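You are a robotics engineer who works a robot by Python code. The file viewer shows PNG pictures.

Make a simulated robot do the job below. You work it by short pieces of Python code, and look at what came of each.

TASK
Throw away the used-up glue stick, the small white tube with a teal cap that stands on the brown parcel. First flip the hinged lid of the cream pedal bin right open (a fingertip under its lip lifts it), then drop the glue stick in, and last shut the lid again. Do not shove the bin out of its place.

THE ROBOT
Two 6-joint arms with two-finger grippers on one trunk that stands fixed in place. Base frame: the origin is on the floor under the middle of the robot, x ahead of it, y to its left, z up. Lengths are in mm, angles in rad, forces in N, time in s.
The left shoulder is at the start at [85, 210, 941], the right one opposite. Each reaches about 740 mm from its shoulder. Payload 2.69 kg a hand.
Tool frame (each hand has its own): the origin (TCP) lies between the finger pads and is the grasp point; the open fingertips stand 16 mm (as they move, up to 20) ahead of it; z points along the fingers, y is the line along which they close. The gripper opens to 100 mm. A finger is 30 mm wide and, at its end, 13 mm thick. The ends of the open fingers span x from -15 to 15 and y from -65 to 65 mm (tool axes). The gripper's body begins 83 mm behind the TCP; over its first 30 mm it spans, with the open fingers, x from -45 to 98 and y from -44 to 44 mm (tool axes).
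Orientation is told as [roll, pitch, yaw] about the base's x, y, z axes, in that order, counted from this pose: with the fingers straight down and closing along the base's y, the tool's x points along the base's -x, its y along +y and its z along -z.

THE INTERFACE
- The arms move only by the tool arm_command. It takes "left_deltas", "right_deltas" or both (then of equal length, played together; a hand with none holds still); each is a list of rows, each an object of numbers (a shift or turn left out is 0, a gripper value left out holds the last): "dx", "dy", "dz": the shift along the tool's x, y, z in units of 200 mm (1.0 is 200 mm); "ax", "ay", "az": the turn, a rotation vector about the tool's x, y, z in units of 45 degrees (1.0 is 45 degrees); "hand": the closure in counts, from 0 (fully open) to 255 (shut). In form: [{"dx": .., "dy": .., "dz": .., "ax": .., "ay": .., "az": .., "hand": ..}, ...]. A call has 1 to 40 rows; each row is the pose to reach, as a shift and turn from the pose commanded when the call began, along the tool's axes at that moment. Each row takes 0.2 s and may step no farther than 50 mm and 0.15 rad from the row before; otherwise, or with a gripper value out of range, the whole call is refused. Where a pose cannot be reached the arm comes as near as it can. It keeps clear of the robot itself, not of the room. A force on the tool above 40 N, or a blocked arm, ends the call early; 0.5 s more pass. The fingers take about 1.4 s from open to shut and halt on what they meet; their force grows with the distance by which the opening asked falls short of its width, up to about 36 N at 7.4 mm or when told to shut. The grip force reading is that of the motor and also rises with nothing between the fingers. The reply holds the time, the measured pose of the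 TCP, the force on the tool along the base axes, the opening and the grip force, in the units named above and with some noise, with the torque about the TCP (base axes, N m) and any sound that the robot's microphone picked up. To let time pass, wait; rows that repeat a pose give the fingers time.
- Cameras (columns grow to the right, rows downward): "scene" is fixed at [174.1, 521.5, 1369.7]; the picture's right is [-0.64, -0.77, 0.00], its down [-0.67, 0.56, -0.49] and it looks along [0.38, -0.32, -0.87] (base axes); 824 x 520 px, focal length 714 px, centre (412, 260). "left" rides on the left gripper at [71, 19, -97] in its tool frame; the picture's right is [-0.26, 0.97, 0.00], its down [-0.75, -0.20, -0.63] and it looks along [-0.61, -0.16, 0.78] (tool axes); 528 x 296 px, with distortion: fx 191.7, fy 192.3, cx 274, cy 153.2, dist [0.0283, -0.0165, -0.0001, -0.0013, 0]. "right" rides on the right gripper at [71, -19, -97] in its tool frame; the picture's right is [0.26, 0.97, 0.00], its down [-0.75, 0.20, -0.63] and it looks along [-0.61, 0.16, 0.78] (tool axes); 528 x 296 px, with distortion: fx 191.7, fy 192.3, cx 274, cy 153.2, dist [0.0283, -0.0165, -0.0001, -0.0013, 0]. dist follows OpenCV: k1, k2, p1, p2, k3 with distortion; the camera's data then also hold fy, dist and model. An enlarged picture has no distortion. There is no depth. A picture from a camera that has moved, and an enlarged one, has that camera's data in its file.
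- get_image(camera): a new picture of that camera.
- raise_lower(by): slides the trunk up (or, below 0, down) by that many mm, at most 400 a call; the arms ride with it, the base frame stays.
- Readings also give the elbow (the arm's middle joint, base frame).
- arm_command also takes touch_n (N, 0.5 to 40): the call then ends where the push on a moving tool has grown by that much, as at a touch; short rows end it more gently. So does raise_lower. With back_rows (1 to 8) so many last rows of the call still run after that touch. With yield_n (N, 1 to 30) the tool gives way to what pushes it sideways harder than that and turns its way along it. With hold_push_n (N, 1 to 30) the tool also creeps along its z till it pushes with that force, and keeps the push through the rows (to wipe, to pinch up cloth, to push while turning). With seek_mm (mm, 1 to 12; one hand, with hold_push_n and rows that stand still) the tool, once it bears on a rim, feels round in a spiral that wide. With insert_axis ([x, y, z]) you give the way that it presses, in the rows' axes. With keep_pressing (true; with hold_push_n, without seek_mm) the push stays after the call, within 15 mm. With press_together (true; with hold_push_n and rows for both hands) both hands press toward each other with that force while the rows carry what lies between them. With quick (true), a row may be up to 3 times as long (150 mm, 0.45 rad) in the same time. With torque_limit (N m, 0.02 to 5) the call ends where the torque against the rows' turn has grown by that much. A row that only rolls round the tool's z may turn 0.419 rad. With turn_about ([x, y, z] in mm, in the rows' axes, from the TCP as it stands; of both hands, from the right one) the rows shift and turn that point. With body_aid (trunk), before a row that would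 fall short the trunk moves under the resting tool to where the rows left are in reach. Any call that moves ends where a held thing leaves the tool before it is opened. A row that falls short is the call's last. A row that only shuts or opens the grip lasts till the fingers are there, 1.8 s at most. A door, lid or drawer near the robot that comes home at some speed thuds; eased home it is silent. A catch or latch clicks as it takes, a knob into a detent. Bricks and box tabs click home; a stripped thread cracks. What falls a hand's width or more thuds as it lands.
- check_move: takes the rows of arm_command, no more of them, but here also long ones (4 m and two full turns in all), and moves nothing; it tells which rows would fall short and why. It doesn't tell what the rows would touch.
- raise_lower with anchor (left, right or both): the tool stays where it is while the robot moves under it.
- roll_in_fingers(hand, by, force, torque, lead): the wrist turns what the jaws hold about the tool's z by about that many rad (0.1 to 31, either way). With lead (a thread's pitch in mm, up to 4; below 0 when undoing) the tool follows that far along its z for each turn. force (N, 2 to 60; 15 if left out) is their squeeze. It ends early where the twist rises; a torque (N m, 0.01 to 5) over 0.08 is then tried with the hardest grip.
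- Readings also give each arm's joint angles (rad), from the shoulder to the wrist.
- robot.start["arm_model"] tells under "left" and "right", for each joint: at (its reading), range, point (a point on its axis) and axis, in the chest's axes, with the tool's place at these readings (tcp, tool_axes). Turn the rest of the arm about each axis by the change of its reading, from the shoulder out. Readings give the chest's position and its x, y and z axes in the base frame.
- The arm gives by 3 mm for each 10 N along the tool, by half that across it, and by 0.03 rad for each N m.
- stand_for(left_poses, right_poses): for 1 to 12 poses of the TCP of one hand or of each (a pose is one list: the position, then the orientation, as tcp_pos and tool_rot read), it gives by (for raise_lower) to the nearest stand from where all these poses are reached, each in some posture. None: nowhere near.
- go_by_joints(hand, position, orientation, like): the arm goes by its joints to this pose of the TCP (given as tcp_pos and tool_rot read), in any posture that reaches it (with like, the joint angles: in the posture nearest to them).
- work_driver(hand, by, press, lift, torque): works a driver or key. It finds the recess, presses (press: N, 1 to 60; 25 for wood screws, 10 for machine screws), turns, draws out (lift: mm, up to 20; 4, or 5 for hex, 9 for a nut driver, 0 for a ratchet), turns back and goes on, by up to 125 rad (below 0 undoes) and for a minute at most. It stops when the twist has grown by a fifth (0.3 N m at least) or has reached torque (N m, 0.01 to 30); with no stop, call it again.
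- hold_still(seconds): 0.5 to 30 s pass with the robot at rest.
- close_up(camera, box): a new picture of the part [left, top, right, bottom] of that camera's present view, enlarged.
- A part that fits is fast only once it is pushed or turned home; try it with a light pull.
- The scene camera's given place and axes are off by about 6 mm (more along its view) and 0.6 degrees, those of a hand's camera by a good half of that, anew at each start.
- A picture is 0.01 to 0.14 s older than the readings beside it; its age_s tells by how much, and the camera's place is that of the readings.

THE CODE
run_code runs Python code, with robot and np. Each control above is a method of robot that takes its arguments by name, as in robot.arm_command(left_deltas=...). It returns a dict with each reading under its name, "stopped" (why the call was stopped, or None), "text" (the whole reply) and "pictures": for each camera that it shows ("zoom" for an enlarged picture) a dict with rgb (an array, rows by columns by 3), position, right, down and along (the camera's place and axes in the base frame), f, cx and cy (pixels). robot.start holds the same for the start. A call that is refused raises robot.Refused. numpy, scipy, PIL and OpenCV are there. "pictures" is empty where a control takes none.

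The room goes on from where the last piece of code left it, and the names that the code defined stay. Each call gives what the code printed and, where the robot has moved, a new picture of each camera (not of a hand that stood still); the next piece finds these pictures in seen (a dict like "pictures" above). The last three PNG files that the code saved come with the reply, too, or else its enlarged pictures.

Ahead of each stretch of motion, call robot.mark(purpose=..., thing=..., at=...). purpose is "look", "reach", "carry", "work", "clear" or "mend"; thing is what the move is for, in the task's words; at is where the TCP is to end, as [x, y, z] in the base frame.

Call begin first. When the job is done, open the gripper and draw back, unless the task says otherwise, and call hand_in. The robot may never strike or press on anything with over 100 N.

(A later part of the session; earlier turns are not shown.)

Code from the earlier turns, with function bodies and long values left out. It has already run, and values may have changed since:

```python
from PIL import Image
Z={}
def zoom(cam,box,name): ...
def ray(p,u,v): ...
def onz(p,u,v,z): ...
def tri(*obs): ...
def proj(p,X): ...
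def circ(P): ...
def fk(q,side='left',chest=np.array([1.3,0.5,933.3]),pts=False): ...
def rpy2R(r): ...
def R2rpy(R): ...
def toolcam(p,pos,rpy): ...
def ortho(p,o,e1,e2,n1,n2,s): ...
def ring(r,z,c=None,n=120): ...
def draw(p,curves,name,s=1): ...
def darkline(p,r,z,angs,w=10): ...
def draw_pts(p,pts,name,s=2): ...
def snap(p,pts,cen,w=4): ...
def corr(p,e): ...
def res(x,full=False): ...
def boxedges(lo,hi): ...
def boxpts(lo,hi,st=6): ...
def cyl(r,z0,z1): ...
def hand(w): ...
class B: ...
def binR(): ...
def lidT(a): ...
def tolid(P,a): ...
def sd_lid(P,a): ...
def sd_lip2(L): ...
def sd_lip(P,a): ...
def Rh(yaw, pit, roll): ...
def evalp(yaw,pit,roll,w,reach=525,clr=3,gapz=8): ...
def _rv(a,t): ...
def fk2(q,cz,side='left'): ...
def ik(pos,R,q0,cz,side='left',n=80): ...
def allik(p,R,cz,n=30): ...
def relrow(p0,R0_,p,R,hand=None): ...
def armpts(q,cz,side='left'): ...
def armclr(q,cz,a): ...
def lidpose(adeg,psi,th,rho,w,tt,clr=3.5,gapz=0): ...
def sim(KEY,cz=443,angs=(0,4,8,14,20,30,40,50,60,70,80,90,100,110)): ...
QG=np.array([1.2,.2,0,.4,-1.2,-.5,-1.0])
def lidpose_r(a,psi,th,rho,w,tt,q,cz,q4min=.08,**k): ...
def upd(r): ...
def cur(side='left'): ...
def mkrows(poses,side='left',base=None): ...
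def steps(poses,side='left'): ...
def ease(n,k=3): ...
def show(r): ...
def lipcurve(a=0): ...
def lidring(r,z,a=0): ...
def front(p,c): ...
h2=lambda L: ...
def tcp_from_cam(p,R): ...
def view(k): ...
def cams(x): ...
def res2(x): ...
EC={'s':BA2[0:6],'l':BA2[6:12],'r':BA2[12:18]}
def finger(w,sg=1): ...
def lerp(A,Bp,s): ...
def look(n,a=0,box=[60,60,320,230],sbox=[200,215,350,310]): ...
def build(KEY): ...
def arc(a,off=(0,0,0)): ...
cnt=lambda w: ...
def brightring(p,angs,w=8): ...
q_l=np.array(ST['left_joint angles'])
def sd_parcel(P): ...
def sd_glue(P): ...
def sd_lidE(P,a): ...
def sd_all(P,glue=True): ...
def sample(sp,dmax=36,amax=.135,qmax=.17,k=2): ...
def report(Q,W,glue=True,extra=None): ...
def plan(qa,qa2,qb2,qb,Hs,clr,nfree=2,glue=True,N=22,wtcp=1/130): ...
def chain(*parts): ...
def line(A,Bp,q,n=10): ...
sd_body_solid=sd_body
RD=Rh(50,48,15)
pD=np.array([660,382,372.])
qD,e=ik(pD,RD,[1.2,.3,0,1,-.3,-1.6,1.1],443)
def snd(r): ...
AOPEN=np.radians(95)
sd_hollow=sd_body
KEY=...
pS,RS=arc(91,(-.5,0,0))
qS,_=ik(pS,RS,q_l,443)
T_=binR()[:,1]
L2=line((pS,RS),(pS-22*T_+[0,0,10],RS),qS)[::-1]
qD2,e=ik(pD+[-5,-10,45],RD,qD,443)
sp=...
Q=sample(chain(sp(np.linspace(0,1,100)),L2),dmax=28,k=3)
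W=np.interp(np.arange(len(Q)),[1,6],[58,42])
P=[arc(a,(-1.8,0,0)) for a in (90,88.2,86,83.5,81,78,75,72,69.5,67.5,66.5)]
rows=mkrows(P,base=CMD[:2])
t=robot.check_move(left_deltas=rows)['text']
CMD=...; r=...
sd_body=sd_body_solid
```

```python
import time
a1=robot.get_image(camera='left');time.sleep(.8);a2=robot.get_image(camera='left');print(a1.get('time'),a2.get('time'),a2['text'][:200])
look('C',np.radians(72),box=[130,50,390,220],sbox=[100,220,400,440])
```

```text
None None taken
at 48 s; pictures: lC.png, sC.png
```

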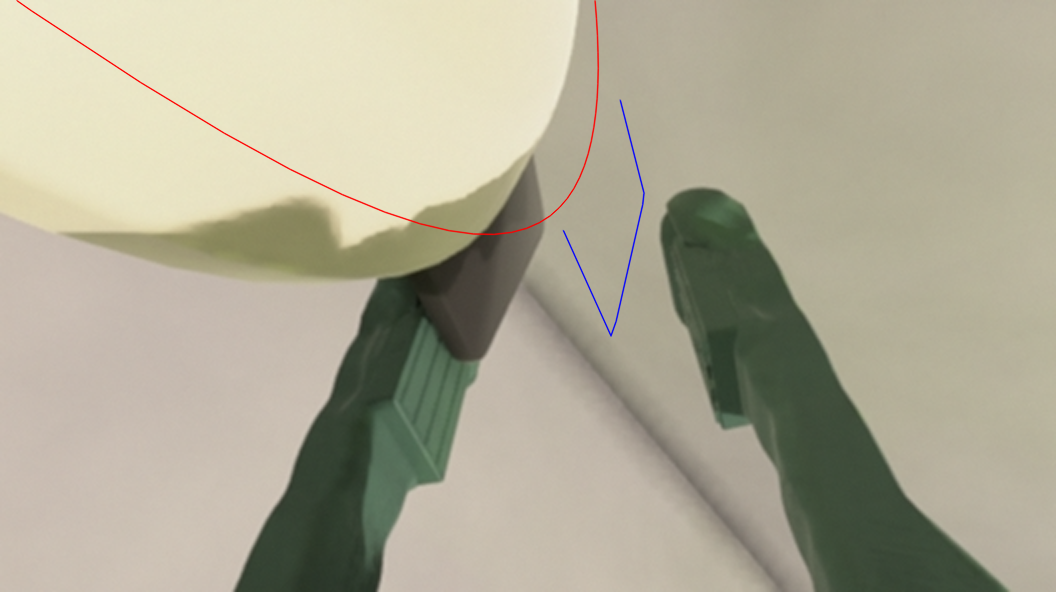

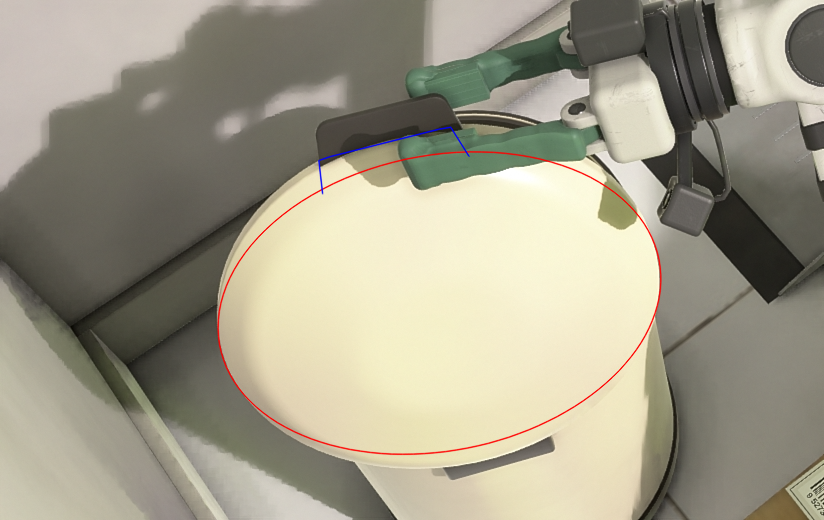

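```python
KEY[0,1]=47.3;KEY[1,1]=49
FA=build(KEY)
A=[65.5,64,62,60,57.8,55.6,53.3,51,48.5,46,43.5,41,38.5,36,33.3,30.5,27.5,24.5,21.5,18.5,15.5,12.7,10,7.6,5.5,3.8,2.4,1.3,.5,0]
P=[(*arc(a,(-np.interp(a,[0,15,30,50],[0,.3,.8,1.8]),0,0)),cnt(FA(max(a-2,0))[6])) for a in A]
p0_,R0_=arc(0);P+=[(p0_+[-.4,-.4,-3],R0_,0),(p0_+[-1,-1,-7],R0_,0)]
rows=mkrows(P,base=CMD[:2]);t=robot.check_move(left_deltas=rows)['text'];print(t,steps(P))
if 'every row' in t and steps(P)[1]<.148:
    r=upd(robot.arm_command(left_deltas=rows));show(r);snd(r);CMD=P[-1];print(CMD[0]);look('D',0,sbox=[130,230,400,480])
```

```text
0.0 [793. 276. 343.] [ 1.28  0.2   0.    0.1  -1.36 -0.45 -1.28] -17 {'ov': 13.8, 'cf': 71.2, 'cf2': 2.3, 'ov2': 13.8, 'cb': 5.2} (92, 54)
8.0 [796. 282. 388.] [ 1.32  0.22  0.    0.13 -1.38 -0.47 -1.11] -12 {'ov': 14.3, 'cf': 70.4, 'cf2': 2.3, 'ov2': 14.3, 'cb': 5.1} (104, 49)
15.0 [791. 288. 428.] [ 1.29  0.22  0.    0.34 -1.16 -0.55 -1.17] -11 {'ov': 15.9, 'cf': 68.3, 'cf2': 2.3, 'ov2': 15.9, 'cb': 5.8} (97, 54)
25.0 [777. 305. 485.] [ 1.31  0.24  0.    0.49 -1.03 -0.67 -1.01] -9 {'ov': 16.7, 'cf': 70.6, 'cf2': 3.0, 'ov2': 16.7, 'cb': 10.4} (104, 59)
40.0 [732. 343. 557.] [ 1.31  0.29  0.    0.73 -0.97 -0.9  -0.53] -8 {'ov': 16.8, 'cf': 74.6, 'cf2': 5.7, 'ov2': 16.8, 'cb': 13.1} (109, 68)
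50.0 [687. 373. 586.] [ 1.32  0.33  0.    0.9  -0.91 -1.12 -0.18] -9 {'ov': 16.8, 'cf': 70.6, 'cf2': 7.1, 'ov2': 16.8, 'cb': 18.3} (114, 73)
60.0 [643. 390. 595.] [ 1.35  0.34  0.    1.   -0.88 -1.37  0.19] -11 {'ov': 16.7, 'cf': 39.8, 'cf2': 4.9, 'ov2': 16.7, 'cb': 24.4} (122, 75)
68.0 [612. 396. 602.] [ 1.39  0.36  0.    1.05 -0.85 -1.55  0.35] -14 {'ov': 16.5, 'cf': 21.7, 'cf2': 3.3, 'ov2': 16.5, 'cb': 21.3} (133, 75)
80.0 [562. 417. 614.] [ 1.29  0.44  0.    1.38 -0.77 -1.66  0.38] -14 {'ov': 16.5, 'cf': 21.7, 'cf2': 3.3, 'ov2': 16.5, 'cb': 21.3} (120, 56)
100.0 [478. 453. 607.] [ 1.11  0.64  0.    1.86 -0.59 -1.87  0.58] -14 {'ov': 16.5, 'cf': 21.7, 'cf2': 3.3, 'ov2': 16.5, 'cb': 21.3} (120, 45)
every row is in reach (np.float64(18.8), 0.133)
None {'time': 55.3, 'left_tcp_pos': [792.4, 274.1, 338.3], 'left_tool_rot': [0.756, 1.356, -1.955], 'left_wrist_force': [-0.4, 0.2, -0.4], 'left_moment': [-0.02, 0.01, 0.01], 'left_width': 98.3, 'left_grip_force': 0.1, 'left_joint angles': [1.293, 0.209, 0.0, 0.047, -1.449, -0.438, -1.171], 'right_tcp_pos': [597.0, -72.9, 365.0], 'chest position': [-0.1, 0.1, 442.4]}
['heard: thud']
[791.662 275.092 335.836]
at 55 s; pictures: scene, left, lD.png, sD.png
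```

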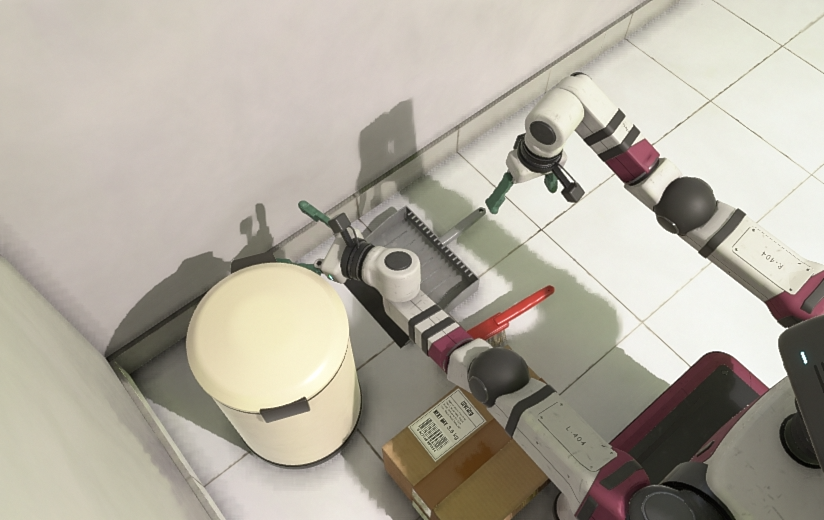

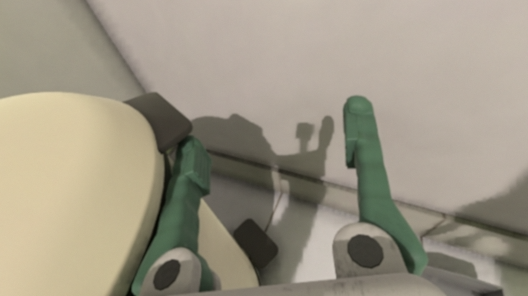

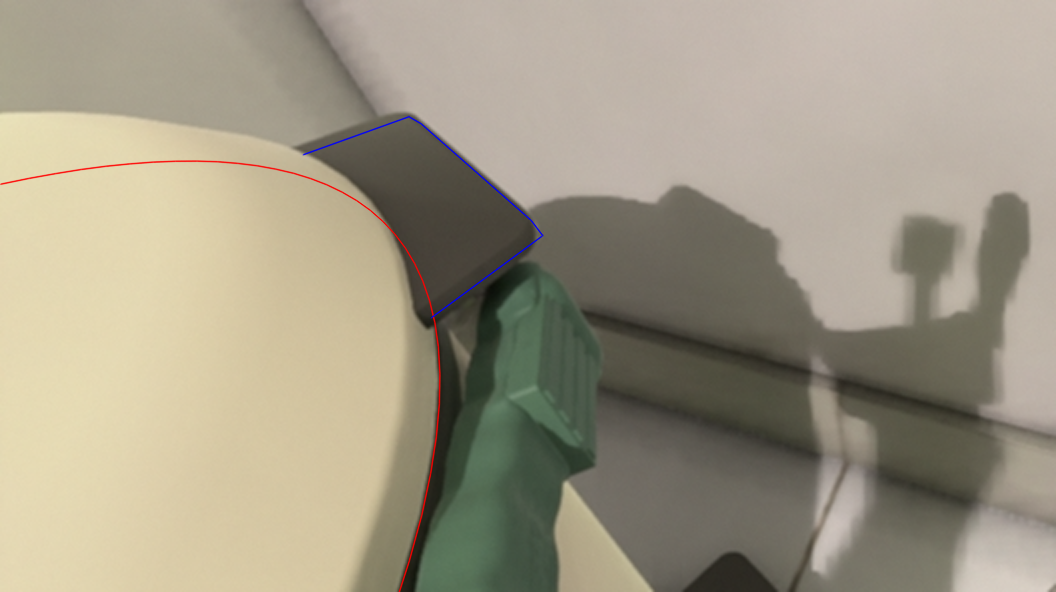

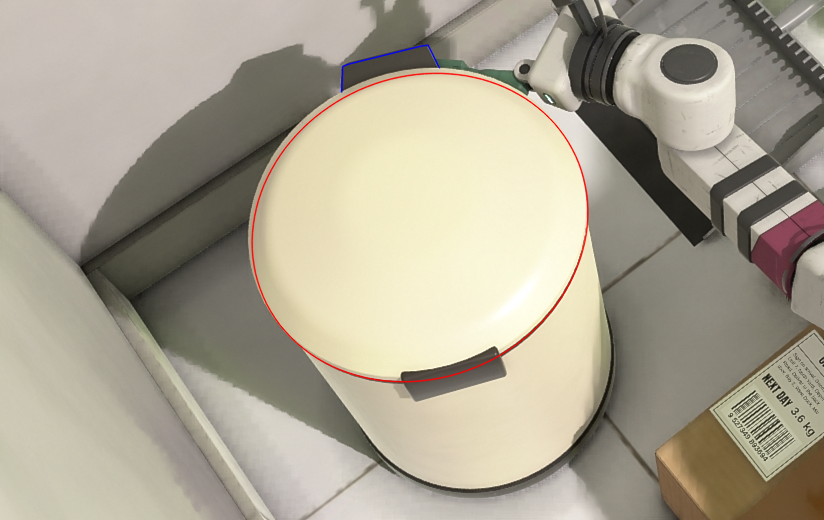

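```python
p0_,R0_=CMD[:2];pE=np.array([748,185,365.]);c1=p0_+[-22,-38,-3];RE=Rh(14,10,-172)
P=[((1-s_)**2*p0_+2*s_*(1-s_)*c1+s_**2*pE,lerp((p0_,R0_),(pE,RE),s_**2)[1],0) for s_ in ease(8,3)]
print([(round(float(np.minimum(sd_body(hand(100)@R.T+p),sd_lid(hand(100)@R.T+p,0)).min())),round(float(sd_lip(hand(100)@R.T+p,0).min()))) for p,R,_ in P])
rows=mkrows(P,base=CMD[:2]);t=robot.check_move(left_deltas=rows)['text'];print(t,steps(P))
if 'every row' in t:
    robot.mark(purpose='clear',thing='pedal bin lid',at=[float(x) for x in pE])
    r=upd(robot.arm_command(left_deltas=rows));show(r);snd(r);CMD=P[-1]
    zoom('scene',[160,230,400,480],'sE');zoom('left',[0,40,260,250],'lE')
    Image.fromarray(np.hstack([Z['s_bin']['rgb'][:,170:640],Z['sE']['rgb'][:,170:640]])).save('a.png')
    p=corr(Z['lE'],EC['l']);draw(p,[lipcurve(0)],'b.png',2)
```

```text
[(4, 7), (7, 7), (12, 10), (20, 28), (31, 47), (41, 62), (49, 72), (53, 77)]
every row is in reach (np.float64(21.8), 0.042)
None {'time': 57.1, 'left_tcp_pos': [747.5, 184.5, 367.4], 'left_tool_rot': [0.71, 1.35, -2.184], 'left_wrist_force': [0.4, 0.2, -0.8], 'left_moment': [0.04, -0.03, 0.03], 'left_width': 98.3, 'left_grip_force': 0.0, 'left_joint angles': [1.011, -0.005, 0.0, 0.956, -0.726, -0.733, -2.183], 'right_tcp_pos': [597.0, -72.9, 365.1], 'chest position': [-0.1, 0.1, 442.4]}
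[]
at 57 s; pictures: scene, left, a.png, b.png
```

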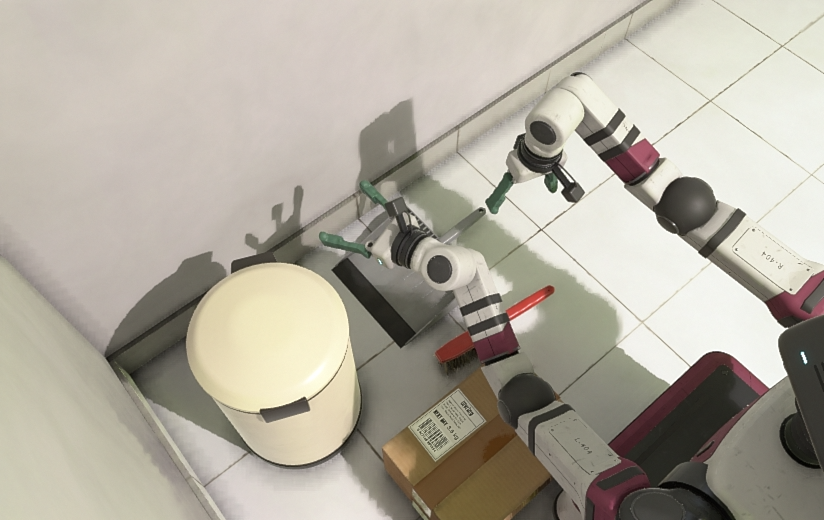

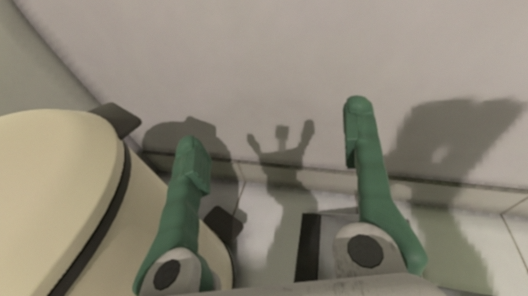

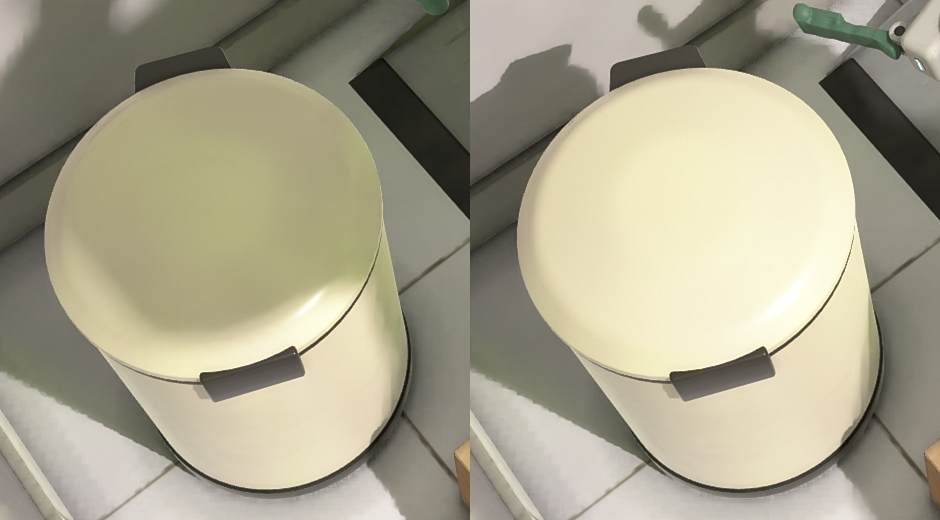

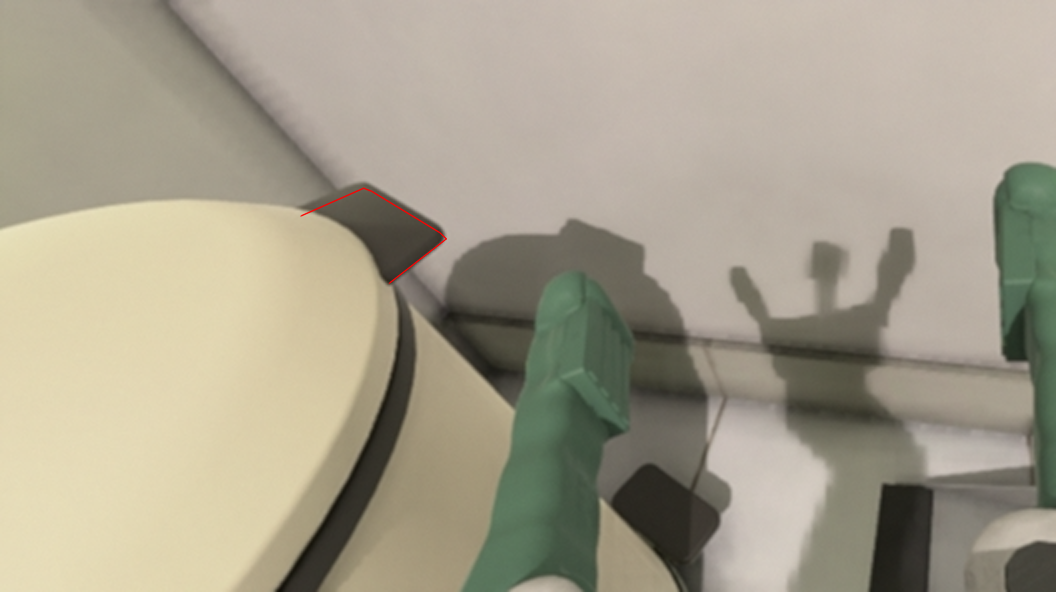

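Request:
hand_in()

```text
Handed in.
```

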